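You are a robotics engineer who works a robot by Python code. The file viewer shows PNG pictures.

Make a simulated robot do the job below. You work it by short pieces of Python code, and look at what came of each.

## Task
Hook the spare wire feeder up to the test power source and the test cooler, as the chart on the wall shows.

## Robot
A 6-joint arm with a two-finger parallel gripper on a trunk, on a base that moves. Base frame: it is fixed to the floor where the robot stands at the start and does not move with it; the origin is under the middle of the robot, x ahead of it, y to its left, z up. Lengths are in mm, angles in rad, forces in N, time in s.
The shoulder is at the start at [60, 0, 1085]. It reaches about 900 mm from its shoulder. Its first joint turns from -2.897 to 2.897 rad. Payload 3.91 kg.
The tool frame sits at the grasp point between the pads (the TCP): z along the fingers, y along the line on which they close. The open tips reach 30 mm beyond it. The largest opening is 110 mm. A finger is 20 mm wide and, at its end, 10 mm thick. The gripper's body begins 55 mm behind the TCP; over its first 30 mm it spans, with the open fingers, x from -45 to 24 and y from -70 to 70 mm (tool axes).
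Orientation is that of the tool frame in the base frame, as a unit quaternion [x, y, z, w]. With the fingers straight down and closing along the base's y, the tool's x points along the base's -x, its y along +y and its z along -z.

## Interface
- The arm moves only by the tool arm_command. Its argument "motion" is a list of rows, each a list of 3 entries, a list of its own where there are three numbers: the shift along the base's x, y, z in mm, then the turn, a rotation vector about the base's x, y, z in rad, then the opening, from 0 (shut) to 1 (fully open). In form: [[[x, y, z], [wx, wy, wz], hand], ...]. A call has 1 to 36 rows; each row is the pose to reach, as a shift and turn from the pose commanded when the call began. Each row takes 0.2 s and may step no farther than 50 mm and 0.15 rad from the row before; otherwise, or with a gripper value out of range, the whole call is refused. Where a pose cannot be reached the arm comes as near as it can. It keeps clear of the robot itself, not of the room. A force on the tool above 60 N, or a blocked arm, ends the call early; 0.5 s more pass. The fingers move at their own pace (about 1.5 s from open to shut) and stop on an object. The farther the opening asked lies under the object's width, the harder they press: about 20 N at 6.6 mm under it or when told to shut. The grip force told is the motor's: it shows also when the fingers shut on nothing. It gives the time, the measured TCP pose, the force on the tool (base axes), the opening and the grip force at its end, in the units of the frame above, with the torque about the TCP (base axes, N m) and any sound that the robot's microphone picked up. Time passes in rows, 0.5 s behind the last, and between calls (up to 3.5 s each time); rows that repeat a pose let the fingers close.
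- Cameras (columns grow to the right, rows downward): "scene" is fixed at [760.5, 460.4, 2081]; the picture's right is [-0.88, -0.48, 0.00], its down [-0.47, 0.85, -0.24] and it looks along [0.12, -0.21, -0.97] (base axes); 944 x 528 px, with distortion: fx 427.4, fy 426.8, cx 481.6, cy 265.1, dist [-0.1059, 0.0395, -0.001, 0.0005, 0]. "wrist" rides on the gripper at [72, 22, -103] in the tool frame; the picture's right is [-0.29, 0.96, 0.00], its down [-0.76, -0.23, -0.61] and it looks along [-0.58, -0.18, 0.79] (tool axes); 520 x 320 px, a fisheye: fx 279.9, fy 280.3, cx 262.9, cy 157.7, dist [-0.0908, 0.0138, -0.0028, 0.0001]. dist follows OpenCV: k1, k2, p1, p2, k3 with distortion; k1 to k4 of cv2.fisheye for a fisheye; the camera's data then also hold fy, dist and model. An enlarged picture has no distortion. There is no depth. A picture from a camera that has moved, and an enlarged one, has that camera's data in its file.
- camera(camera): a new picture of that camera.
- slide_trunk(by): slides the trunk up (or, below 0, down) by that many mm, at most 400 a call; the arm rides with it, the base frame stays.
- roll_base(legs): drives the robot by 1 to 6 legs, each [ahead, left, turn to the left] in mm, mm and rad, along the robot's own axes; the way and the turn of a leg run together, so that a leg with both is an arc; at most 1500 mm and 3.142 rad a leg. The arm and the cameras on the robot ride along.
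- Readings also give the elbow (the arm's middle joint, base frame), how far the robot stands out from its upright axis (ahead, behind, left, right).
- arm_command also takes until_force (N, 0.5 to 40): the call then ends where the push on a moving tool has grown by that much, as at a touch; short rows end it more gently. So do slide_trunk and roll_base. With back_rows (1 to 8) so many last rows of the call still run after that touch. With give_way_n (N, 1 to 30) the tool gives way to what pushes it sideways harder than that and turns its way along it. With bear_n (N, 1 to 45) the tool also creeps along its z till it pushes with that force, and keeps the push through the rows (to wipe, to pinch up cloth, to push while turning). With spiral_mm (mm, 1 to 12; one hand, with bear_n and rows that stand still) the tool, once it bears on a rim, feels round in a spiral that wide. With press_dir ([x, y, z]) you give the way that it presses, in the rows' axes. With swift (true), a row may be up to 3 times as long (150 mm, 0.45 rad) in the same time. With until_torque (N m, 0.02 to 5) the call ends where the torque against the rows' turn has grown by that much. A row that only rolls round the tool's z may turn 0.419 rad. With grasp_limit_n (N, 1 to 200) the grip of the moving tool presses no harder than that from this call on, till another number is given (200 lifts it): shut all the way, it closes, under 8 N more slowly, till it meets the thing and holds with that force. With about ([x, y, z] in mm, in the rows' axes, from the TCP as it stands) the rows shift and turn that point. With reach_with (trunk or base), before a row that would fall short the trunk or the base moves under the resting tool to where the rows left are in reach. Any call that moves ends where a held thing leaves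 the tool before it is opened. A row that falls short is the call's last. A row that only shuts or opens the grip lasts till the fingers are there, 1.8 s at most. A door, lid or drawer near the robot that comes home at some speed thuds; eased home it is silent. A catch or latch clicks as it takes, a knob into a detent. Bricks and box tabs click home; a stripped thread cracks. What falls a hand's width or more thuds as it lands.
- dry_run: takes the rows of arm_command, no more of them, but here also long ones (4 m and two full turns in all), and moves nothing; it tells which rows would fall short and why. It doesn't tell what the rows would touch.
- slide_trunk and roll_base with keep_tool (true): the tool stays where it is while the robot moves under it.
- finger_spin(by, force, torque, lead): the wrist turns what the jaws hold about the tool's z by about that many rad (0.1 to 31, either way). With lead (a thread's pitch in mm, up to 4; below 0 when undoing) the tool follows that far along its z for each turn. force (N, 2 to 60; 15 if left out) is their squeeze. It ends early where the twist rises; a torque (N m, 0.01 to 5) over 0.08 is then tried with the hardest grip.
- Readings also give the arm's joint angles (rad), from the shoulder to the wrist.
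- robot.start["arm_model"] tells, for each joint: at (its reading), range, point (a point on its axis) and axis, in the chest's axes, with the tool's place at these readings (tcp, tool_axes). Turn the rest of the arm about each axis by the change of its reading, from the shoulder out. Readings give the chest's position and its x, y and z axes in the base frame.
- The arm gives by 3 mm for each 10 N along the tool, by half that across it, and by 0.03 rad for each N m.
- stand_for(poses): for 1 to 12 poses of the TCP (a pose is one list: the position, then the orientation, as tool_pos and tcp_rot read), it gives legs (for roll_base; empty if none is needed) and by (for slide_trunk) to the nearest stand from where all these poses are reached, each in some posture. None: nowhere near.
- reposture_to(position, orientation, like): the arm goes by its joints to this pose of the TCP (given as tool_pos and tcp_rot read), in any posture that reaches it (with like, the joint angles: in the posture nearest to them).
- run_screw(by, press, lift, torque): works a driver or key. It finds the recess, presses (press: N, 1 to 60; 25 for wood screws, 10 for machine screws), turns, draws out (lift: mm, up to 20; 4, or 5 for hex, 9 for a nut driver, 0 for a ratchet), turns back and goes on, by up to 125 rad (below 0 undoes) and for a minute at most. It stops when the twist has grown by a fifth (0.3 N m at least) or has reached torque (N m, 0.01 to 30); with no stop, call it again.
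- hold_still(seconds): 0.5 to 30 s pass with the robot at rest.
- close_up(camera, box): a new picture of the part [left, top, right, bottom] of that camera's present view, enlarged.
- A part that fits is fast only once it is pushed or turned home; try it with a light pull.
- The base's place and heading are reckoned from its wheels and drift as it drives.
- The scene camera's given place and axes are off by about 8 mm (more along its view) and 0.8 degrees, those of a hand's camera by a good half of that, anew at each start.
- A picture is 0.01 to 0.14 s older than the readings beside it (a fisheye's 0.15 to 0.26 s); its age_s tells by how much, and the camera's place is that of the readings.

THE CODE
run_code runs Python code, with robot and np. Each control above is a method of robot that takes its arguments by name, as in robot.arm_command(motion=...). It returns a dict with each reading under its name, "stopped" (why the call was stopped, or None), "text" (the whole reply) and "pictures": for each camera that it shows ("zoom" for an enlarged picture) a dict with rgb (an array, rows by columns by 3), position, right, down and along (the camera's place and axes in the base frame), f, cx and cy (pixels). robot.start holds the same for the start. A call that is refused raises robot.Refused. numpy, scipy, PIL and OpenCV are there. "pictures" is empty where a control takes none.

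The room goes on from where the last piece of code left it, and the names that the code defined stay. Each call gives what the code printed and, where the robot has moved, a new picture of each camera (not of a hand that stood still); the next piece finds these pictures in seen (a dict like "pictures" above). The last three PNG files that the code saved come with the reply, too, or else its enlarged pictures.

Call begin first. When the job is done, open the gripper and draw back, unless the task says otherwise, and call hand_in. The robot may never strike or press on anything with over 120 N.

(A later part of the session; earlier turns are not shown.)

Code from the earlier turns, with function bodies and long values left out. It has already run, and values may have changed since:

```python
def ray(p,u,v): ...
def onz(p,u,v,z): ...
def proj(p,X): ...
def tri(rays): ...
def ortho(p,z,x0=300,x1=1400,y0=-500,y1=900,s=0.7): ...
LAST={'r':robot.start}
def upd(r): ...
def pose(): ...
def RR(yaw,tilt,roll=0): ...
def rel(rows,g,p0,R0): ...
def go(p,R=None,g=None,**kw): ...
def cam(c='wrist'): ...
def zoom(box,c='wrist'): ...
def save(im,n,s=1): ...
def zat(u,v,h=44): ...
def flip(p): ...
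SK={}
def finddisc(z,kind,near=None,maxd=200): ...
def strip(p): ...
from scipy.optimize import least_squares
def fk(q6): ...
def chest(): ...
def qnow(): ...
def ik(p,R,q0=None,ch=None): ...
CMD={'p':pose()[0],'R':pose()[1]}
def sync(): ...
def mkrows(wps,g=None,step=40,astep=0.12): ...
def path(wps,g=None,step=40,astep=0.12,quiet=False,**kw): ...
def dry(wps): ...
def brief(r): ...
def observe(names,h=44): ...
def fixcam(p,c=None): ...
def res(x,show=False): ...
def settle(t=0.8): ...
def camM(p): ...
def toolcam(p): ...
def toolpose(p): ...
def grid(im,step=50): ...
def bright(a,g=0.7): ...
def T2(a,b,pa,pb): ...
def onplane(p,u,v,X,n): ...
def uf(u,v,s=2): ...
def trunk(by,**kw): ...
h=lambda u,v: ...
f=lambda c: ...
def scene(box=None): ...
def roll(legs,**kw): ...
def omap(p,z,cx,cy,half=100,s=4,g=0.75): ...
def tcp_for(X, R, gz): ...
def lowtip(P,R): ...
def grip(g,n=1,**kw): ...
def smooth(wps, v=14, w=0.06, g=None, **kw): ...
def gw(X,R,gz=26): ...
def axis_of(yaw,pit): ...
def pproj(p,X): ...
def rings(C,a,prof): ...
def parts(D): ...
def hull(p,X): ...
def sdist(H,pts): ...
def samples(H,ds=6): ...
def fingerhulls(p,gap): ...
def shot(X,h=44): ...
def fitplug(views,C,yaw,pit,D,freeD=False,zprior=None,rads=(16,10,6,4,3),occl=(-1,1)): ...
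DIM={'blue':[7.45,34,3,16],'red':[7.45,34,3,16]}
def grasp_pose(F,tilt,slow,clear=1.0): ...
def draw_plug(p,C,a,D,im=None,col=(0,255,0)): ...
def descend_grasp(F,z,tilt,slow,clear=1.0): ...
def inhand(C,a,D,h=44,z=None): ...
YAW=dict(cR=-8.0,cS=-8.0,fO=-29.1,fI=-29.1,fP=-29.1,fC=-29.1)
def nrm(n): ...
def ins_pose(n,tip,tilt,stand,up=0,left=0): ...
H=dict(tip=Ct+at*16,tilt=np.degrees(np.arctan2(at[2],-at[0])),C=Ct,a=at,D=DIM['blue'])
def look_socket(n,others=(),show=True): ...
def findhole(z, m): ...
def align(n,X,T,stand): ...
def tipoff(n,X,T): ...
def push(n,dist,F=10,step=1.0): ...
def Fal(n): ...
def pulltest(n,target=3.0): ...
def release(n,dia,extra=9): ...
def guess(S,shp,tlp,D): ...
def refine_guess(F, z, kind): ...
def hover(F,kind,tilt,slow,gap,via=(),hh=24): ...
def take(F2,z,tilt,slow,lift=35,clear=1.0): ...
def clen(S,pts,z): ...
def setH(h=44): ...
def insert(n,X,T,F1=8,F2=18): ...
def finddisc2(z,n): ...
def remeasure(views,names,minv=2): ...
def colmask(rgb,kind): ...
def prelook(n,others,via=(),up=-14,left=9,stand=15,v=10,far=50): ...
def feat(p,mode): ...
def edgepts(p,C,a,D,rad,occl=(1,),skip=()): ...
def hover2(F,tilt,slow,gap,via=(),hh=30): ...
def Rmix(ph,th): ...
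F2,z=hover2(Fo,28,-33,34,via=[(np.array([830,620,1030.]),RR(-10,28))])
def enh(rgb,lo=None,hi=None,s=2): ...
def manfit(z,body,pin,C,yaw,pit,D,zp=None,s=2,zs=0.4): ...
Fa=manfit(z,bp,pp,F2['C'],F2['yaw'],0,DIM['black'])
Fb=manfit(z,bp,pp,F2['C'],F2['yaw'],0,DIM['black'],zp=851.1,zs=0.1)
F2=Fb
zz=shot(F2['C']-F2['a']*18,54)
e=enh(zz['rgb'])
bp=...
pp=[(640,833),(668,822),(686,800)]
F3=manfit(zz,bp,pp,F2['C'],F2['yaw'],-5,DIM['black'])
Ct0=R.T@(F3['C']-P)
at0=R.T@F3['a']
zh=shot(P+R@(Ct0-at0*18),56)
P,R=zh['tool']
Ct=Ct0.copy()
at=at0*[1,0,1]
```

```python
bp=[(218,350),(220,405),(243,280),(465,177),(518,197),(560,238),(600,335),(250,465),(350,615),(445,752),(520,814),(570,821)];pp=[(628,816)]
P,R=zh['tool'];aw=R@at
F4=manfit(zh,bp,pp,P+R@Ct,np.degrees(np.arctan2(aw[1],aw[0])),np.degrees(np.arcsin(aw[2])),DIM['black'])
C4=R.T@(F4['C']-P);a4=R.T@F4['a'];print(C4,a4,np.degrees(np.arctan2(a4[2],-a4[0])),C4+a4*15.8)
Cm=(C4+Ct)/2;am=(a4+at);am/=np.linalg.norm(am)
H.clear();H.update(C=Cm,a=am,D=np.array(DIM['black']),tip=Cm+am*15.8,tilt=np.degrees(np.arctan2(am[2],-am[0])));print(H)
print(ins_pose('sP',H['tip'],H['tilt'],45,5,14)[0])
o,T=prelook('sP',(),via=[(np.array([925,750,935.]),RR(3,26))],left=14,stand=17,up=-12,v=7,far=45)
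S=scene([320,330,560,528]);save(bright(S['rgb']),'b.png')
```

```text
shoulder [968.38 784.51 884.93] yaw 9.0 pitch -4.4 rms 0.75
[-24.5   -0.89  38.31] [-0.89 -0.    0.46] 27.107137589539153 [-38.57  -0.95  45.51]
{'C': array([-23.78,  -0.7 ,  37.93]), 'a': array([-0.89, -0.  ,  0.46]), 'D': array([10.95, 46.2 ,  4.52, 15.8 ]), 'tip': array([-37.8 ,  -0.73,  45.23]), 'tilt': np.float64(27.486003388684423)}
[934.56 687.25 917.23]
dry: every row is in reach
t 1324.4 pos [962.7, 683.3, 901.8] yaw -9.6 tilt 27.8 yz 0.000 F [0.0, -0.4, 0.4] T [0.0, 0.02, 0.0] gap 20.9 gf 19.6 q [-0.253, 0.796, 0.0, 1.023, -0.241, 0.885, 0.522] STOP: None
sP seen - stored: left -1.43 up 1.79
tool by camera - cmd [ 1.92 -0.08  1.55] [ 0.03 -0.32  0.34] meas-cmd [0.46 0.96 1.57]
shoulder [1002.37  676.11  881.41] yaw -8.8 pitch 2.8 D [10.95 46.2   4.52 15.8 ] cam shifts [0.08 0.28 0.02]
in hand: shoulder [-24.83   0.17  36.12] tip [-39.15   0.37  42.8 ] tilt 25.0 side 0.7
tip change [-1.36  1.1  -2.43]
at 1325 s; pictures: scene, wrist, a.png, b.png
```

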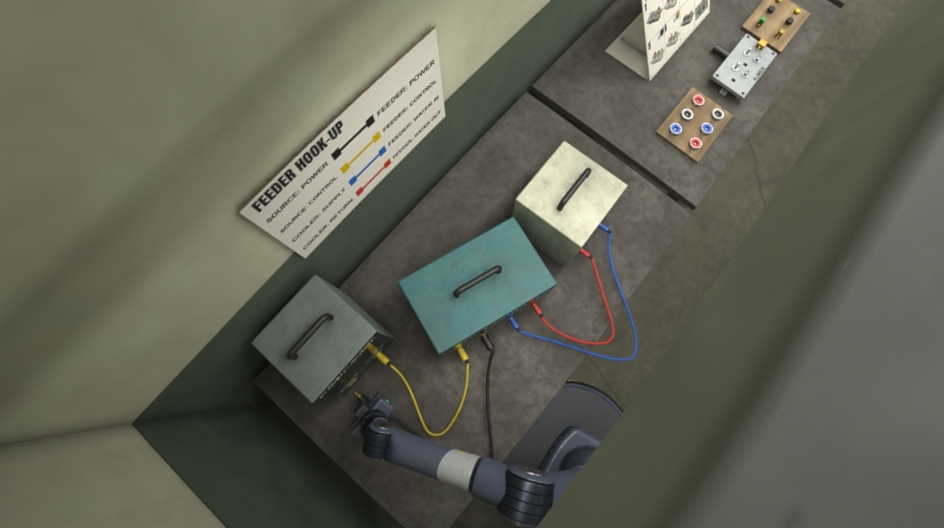

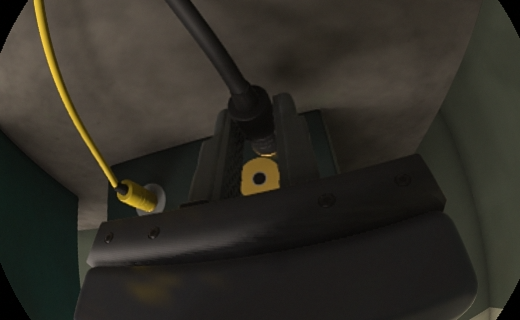

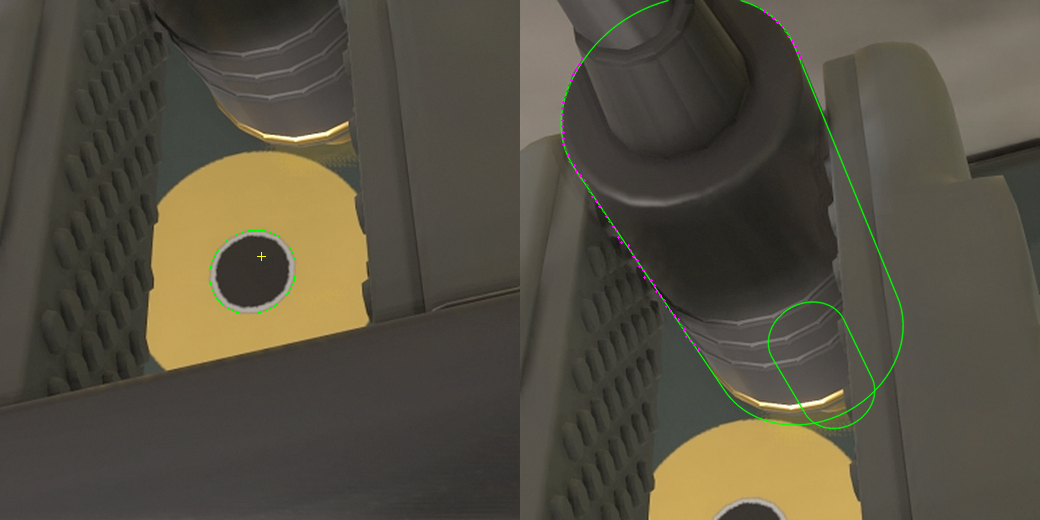

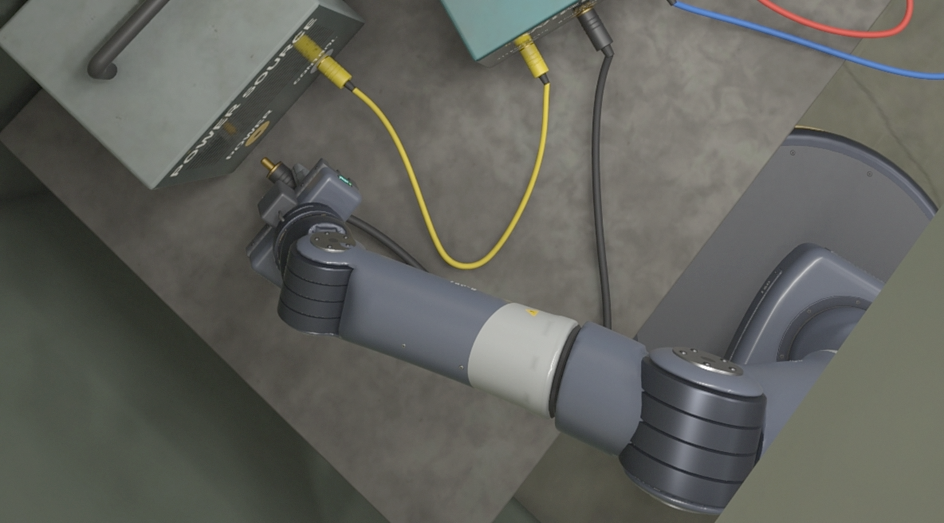

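```python
P,R=pose();zh=shot(P+R@(H['C']-H['a']*18),56);P,R=zh['tool']
save(draw_plug(zh,P+R@H['C'],R@H['a'],H['D']),'a.png')
ray=o['sP']-zh['position'];ray/=np.linalg.norm(ray);print(ray, o['sP'])
X=o['sP']+ray*(-1.3/ray[2]);print(X,(X-SK['sP'])@nrm('sP'),(X-SK['sP'])@axis_of(YAW['sP']+90,0))
```

```text
[ 0.87 -0.35 -0.36] [1029.7   654.24  891.34]
[1032.87  652.97  890.04] 3.342655479506562 -2.1391826430907592
at 1325 s; pictures: a.png
```

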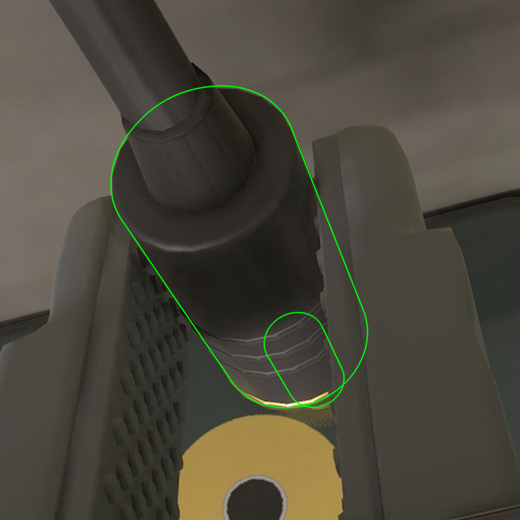

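```python
X=o['sP']+ray*(-0.6/ray[2])
ok,d=insert('sP',X,T);print(ok,d)
```

```text
t 1331.3 pos [981.7, 662.4, 913.6] yaw -9.8 tilt 27.7 yz -0.001 F [-1.5, 0.2, -1.6] T [0.0, 0.07, 0.01] gap 20.9 gf 19.8 q [-0.213, 0.827, 0.0, 0.932, -0.213, 0.939, 0.466] STOP: stopped in row 16: the force on the tool changed by as much as was asked; the commanded pose now lies on the row's line, as far along as the tool got
   >> stopped in row 16: the force on the tool changed by as much as was asked; the commanded pose now lies on the row's line, as far along as the tool got
went 6.8 of 20.8; force along -1.5 left -0.1 up -1.6
tip depth, left, up [ 4.63 -0.73 -0.44]
t 1337.5 pos [993.4, 660.0, 911.9] yaw -10.3 tilt 26.6 yz -0.003 F [-14.2, -0.5, -4.3] T [0.0, 0.46, -0.12] gap 20.9 gf 19.7 q [-0.204, 0.871, 0.0, 0.852, -0.199, 0.991, 0.449] STOP: None
went 11.9 of 16.2; force along -13.9 left -2.9 up -4.3
tip depth, left, up [15.03 -0.64 -1.43]
False [15.03 -0.64 -1.43]
at 1338 s; pictures: scene, wrist, a.png
```

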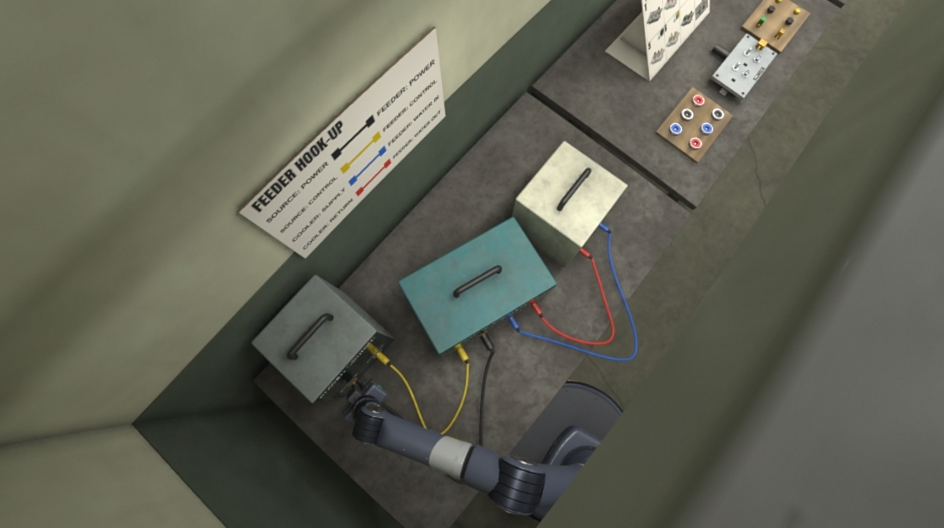

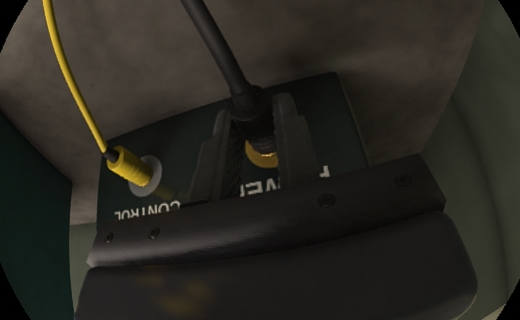

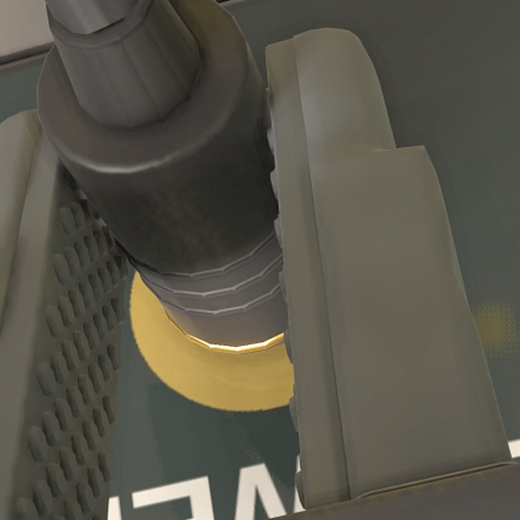

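```python
r=push('sP',3,9,0.4);print('snap' in r['text'])
settle(0.6);z=shot(SK['sP'],50);print(tipoff('sP',X,z['tool']),Fal('sP'));save(bright(z['rgb']),'a.png')
```

```text
t 1340.1 pos [997.4, 659.3, 913.5] yaw -10.2 tilt 26.9 yz -0.001 F [-12.2, -0.4, -2.8] T [0.01, 0.38, -0.14] gap 20.9 gf 19.7 q [-0.202, 0.878, 0.0, 0.84, -0.197, 0.993, 0.443] STOP: None
   >> heard: snap
went 4.1 of 3.0; force along -11.9 left -2.5 up -2.8
True
[19.56 -1.13 -1.83] [-12.62  -1.97  -3.4 ]
at 1341 s; pictures: scene, wrist, a.png
```

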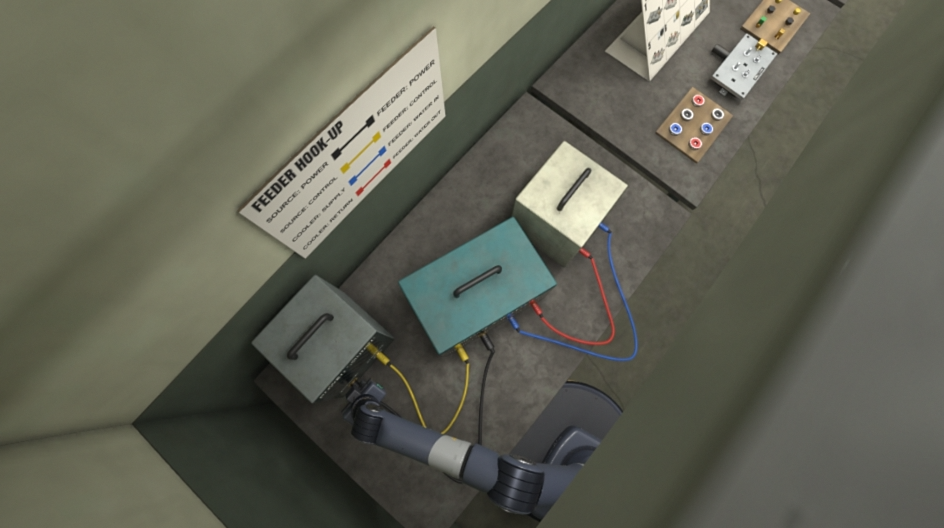

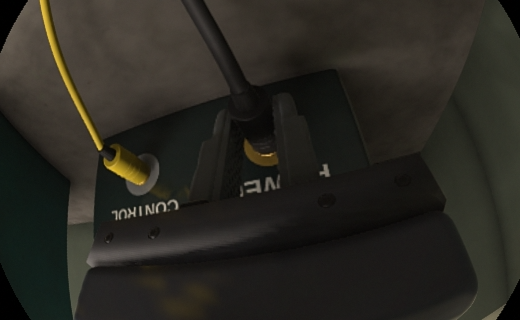

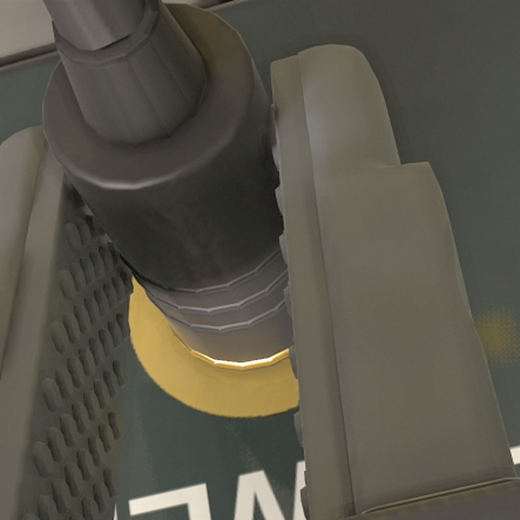

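```python
pulltest('sP')
settle(0.5);z=shot(SK['sP'],50);save(bright(z['rgb']),'a.png');print(Fal('sP'))
```

```text
pull (force, place) [(-12.0, -32.7), (-6.4, -32.8), (-2.7, -32.8), (1.1, -32.9), (1.3, -32.9), (4.0, -34.4)] [ 4.04 -0.78 -5.81]
[ 1.63 -2.42 -5.36]
at 1349 s; pictures: scene, wrist, a.png
```

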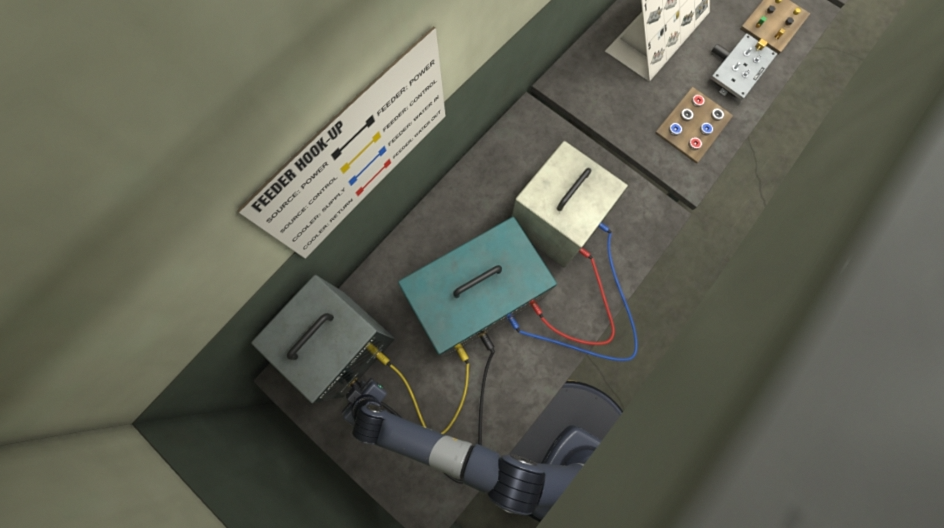

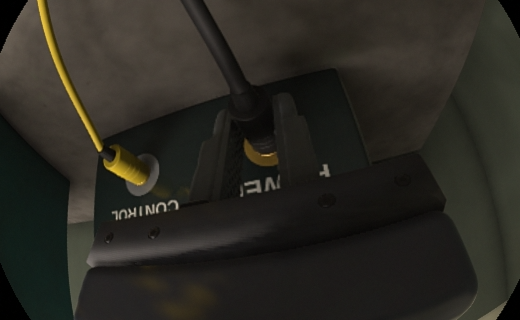

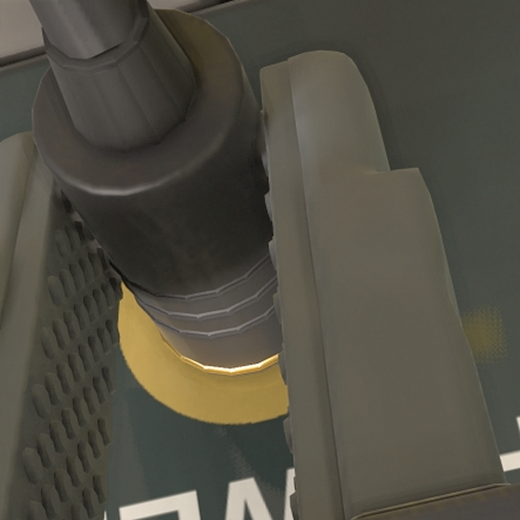

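```python
release('sP',22)
settle(0.8)
ims=[]
for n in ('sP','sC'):
    z=shot(SK[n]-nrm(n)*15,50);ims.append(bright(z['rgb']))
save(np.hstack(ims),'a.png')
```

```text
t 1350.4 pos [996.1, 659.6, 910.9] yaw -10.2 tilt 27.4 yz -0.002 F [-0.7, -0.1, -0.2] T [-0.04, 0.02, -0.01] gap 31.2 gf 0.1 q [-0.204, 0.873, 0.0, 0.855, -0.206, 0.976, 0.452] STOP: None
   >> mean force: [-0.14, -0.28, -0.53]
at 1354 s; pictures: scene, wrist, a.png
```

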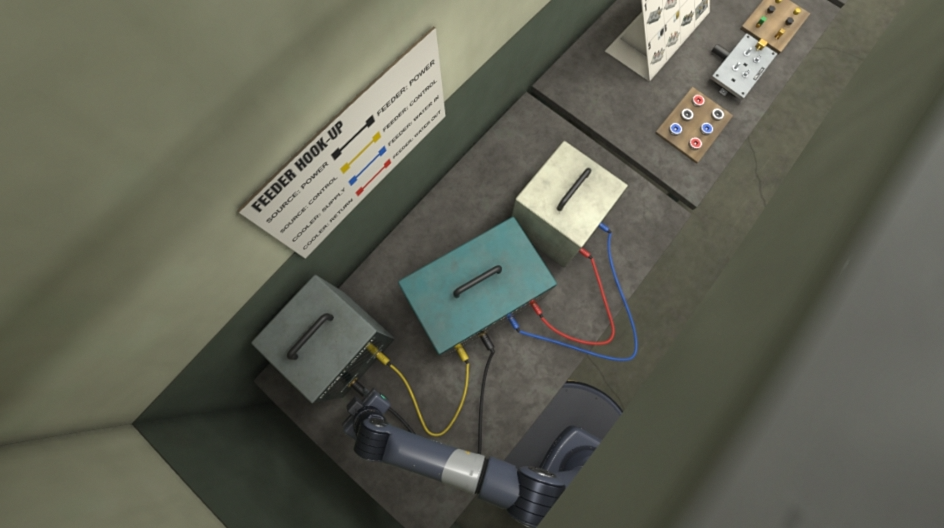

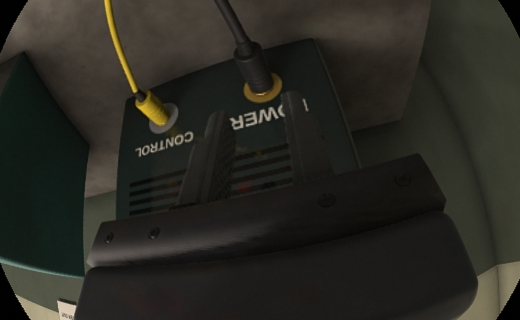

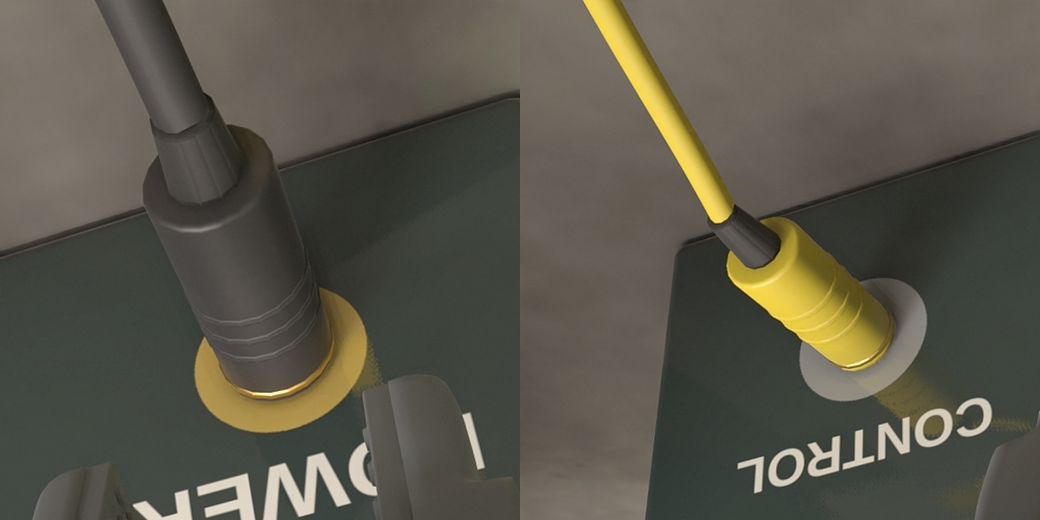

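```python
wp=[(np.array([900,660,1040.]),RR(-10,28)),(np.array([760,500,1040.]),RR(-25,35)),(np.array([650,370,1030.]),RR(-29,42))]
if dry(wp): smooth(wp,14,0.06,g=1.0)
settle(1.0)
ims=[]
for n in ('fO','fI','fP','fC'):
    z=shot(SK[n]-nrm(n)*15,36);ims.append(bright(z['rgb'])[::-1,::-1])
save(np.vstack([np.hstack(ims[:2][::-1]),np.hstack(ims[2:][::-1])]),'a.png')
S=scene([560,205,640,275]);save(bright(S['rgb']),'b.png')
S=scene([230,20,450,265]);save(bright(S['rgb']),'c.png')
```

```text
dry: every row is in reach
t 1364.9 pos [651.6, 370.9, 1030.4] yaw -29.0 tilt 42.2 yz 0.007 F [-0.2, 0.1, 0.0] T [0.04, 0.01, 0.01] gap 109.9 gf 0.0 q [0.545, -0.157, 0.0, 1.916, 0.058, 0.648, -0.075] STOP: None
at 1366 s; pictures: scene, wrist, a.png, b.png, c.png
```

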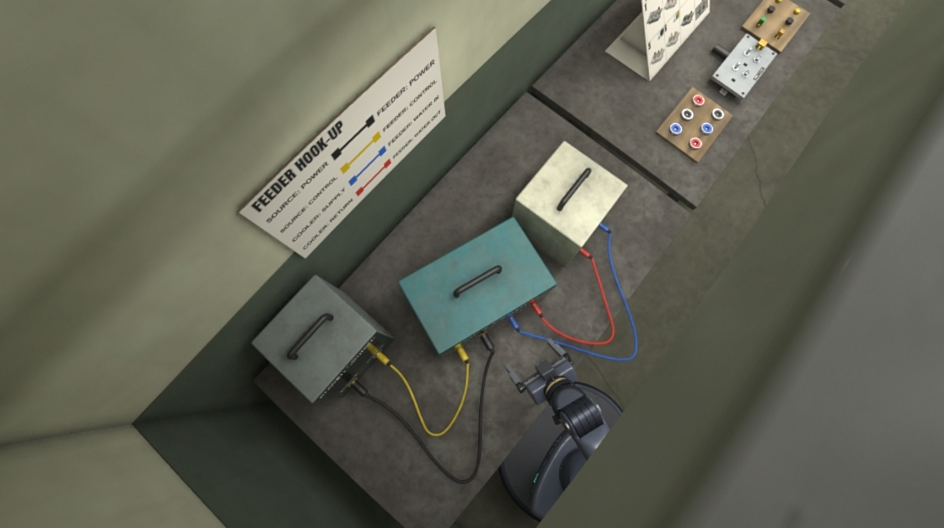

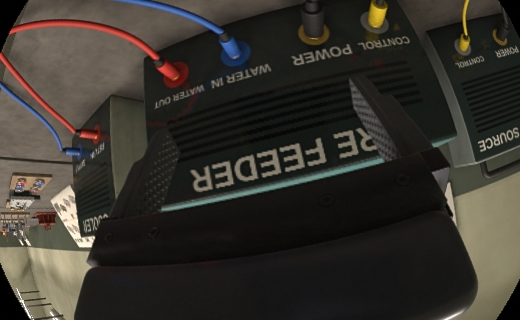

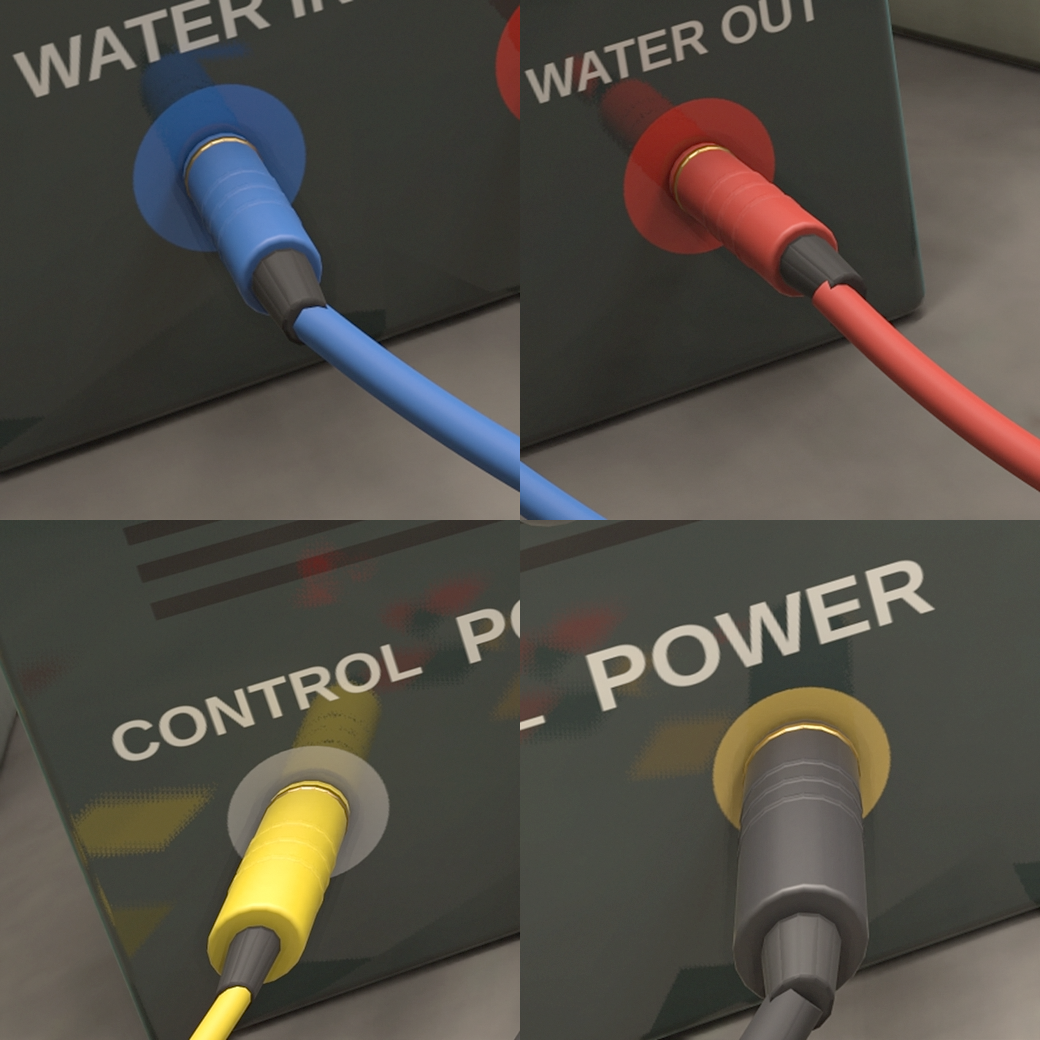

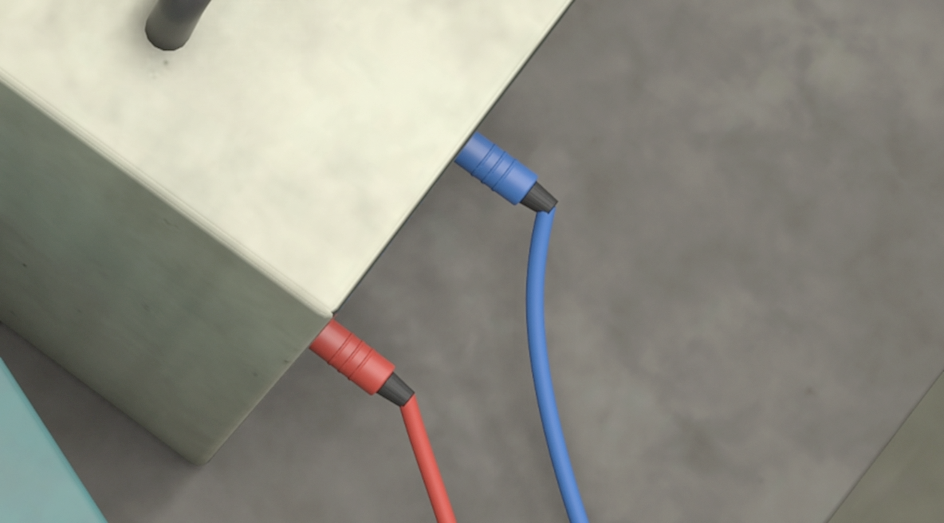

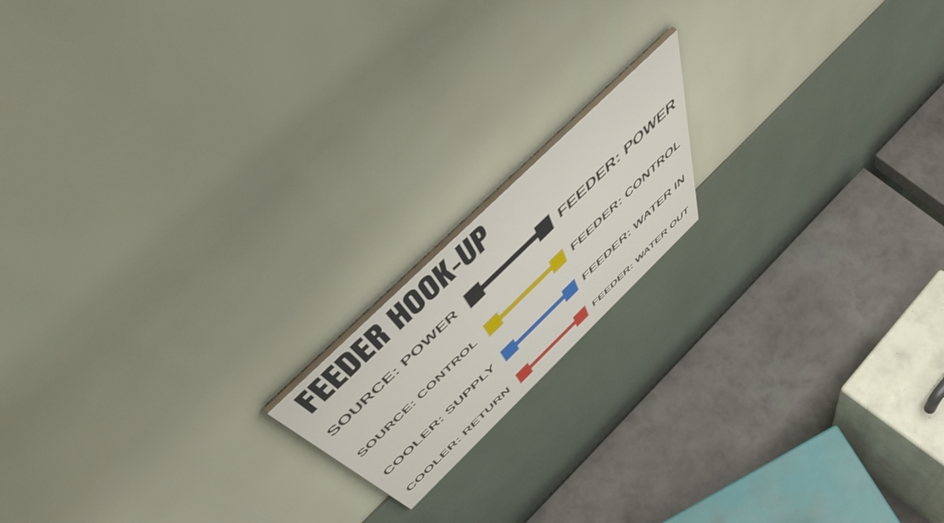

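```python
z=shot((SK['cR']+SK['cS'])/2+[0,0,10],40);save(bright(z['rgb'])[::-1,::-1].copy(),'a.png')
wp=[(np.array([680,430,1130.]),RR(-20,35))]
if dry(wp): smooth(wp,14,0.06,g=1.0)
r=robot.hold_still(seconds=5);print(r['text'])
S=scene([230,120,670,528]);save(bright(S['rgb']),'b.png')
```

```text
dry: every row is in reach
t 1368.6 pos [680.7, 430.8, 1128.1] yaw -20.5 tilt 35.2 yz -0.003 F [-0.7, 0.7, -0.1] T [0.0, 0.01, 0.01] gap 109.9 gf 0.0 q [0.347, -0.134, 0.0, 1.555, -0.002, 1.108, -0.002] STOP: None
clock: 1373.6
tool_pos: [680.7, 430.7, 1128.0]
tcp_rot: [0.167, 0.939, -0.055, 0.297]
contact_force: [0.8, -0.2, -0.5]
mean force: [0.08, -0.01, -0.05]
torque: [-0.05, 0.03, 0.01]
finger_gap: 109.9
grasp_force: 0.1
joint angles: [0.349, -0.134, 0.0, 1.555, 0.0, 1.107, -0.003]
elbow: [252.7, 589.9, 1276.2]
trunk travel left (down, up): [-359.0, 231.0]
robot x, y, heading: [268.6, 561.2, -0.005]
stands out: [459.0, 296.0, 296.0, 296.0]
chest position: [266.8, 562.8, 918.8]
chest axes: [[1.0, -0.0077, 0.0], [0.0077, 1.0, -0.0003], [0.0, 0.0003, 1.0]]
at 1374 s; pictures: scene, wrist, a.png, b.png
```

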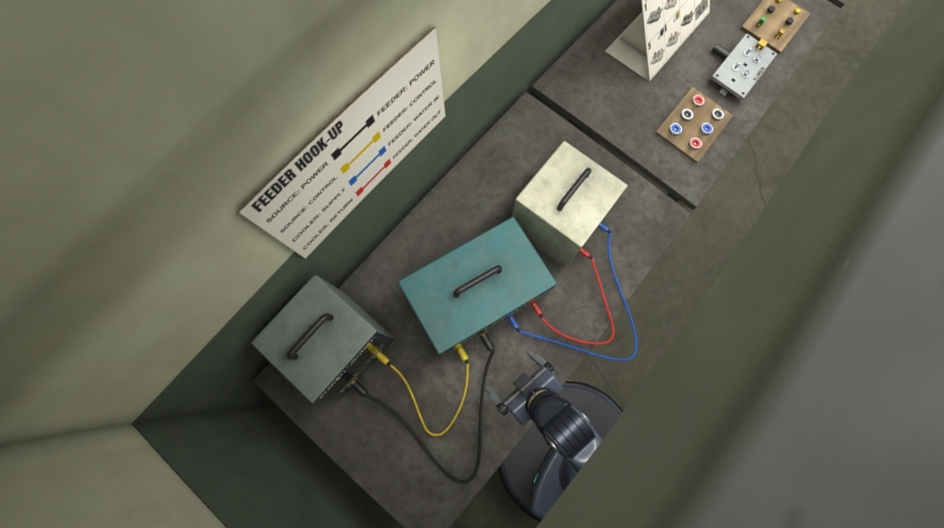

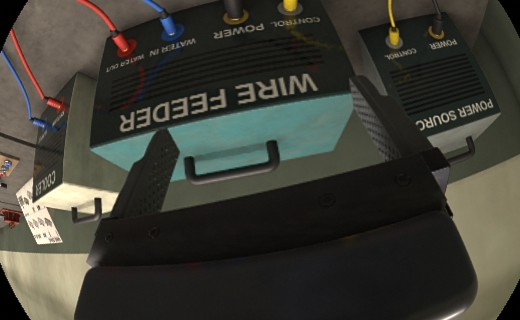

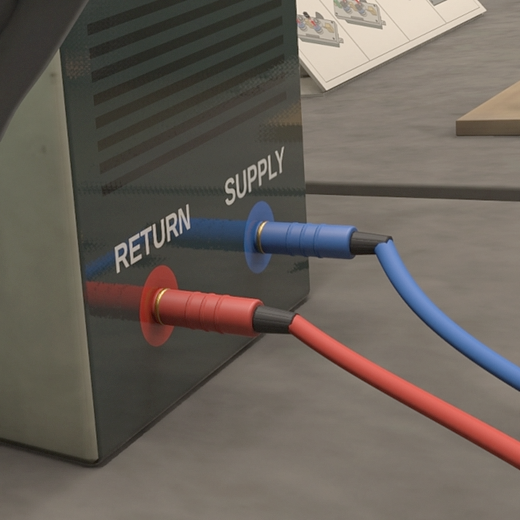

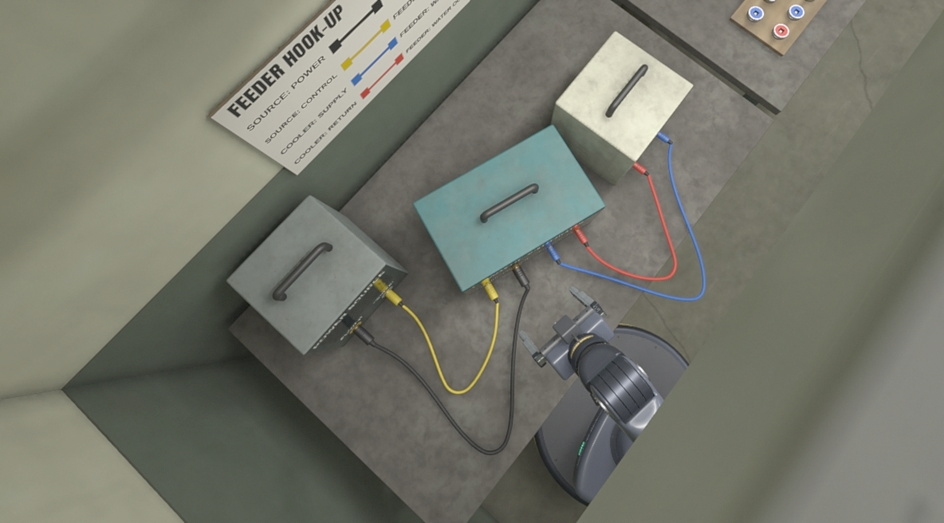

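Request:
hand_in()

```text
Handed in.
```

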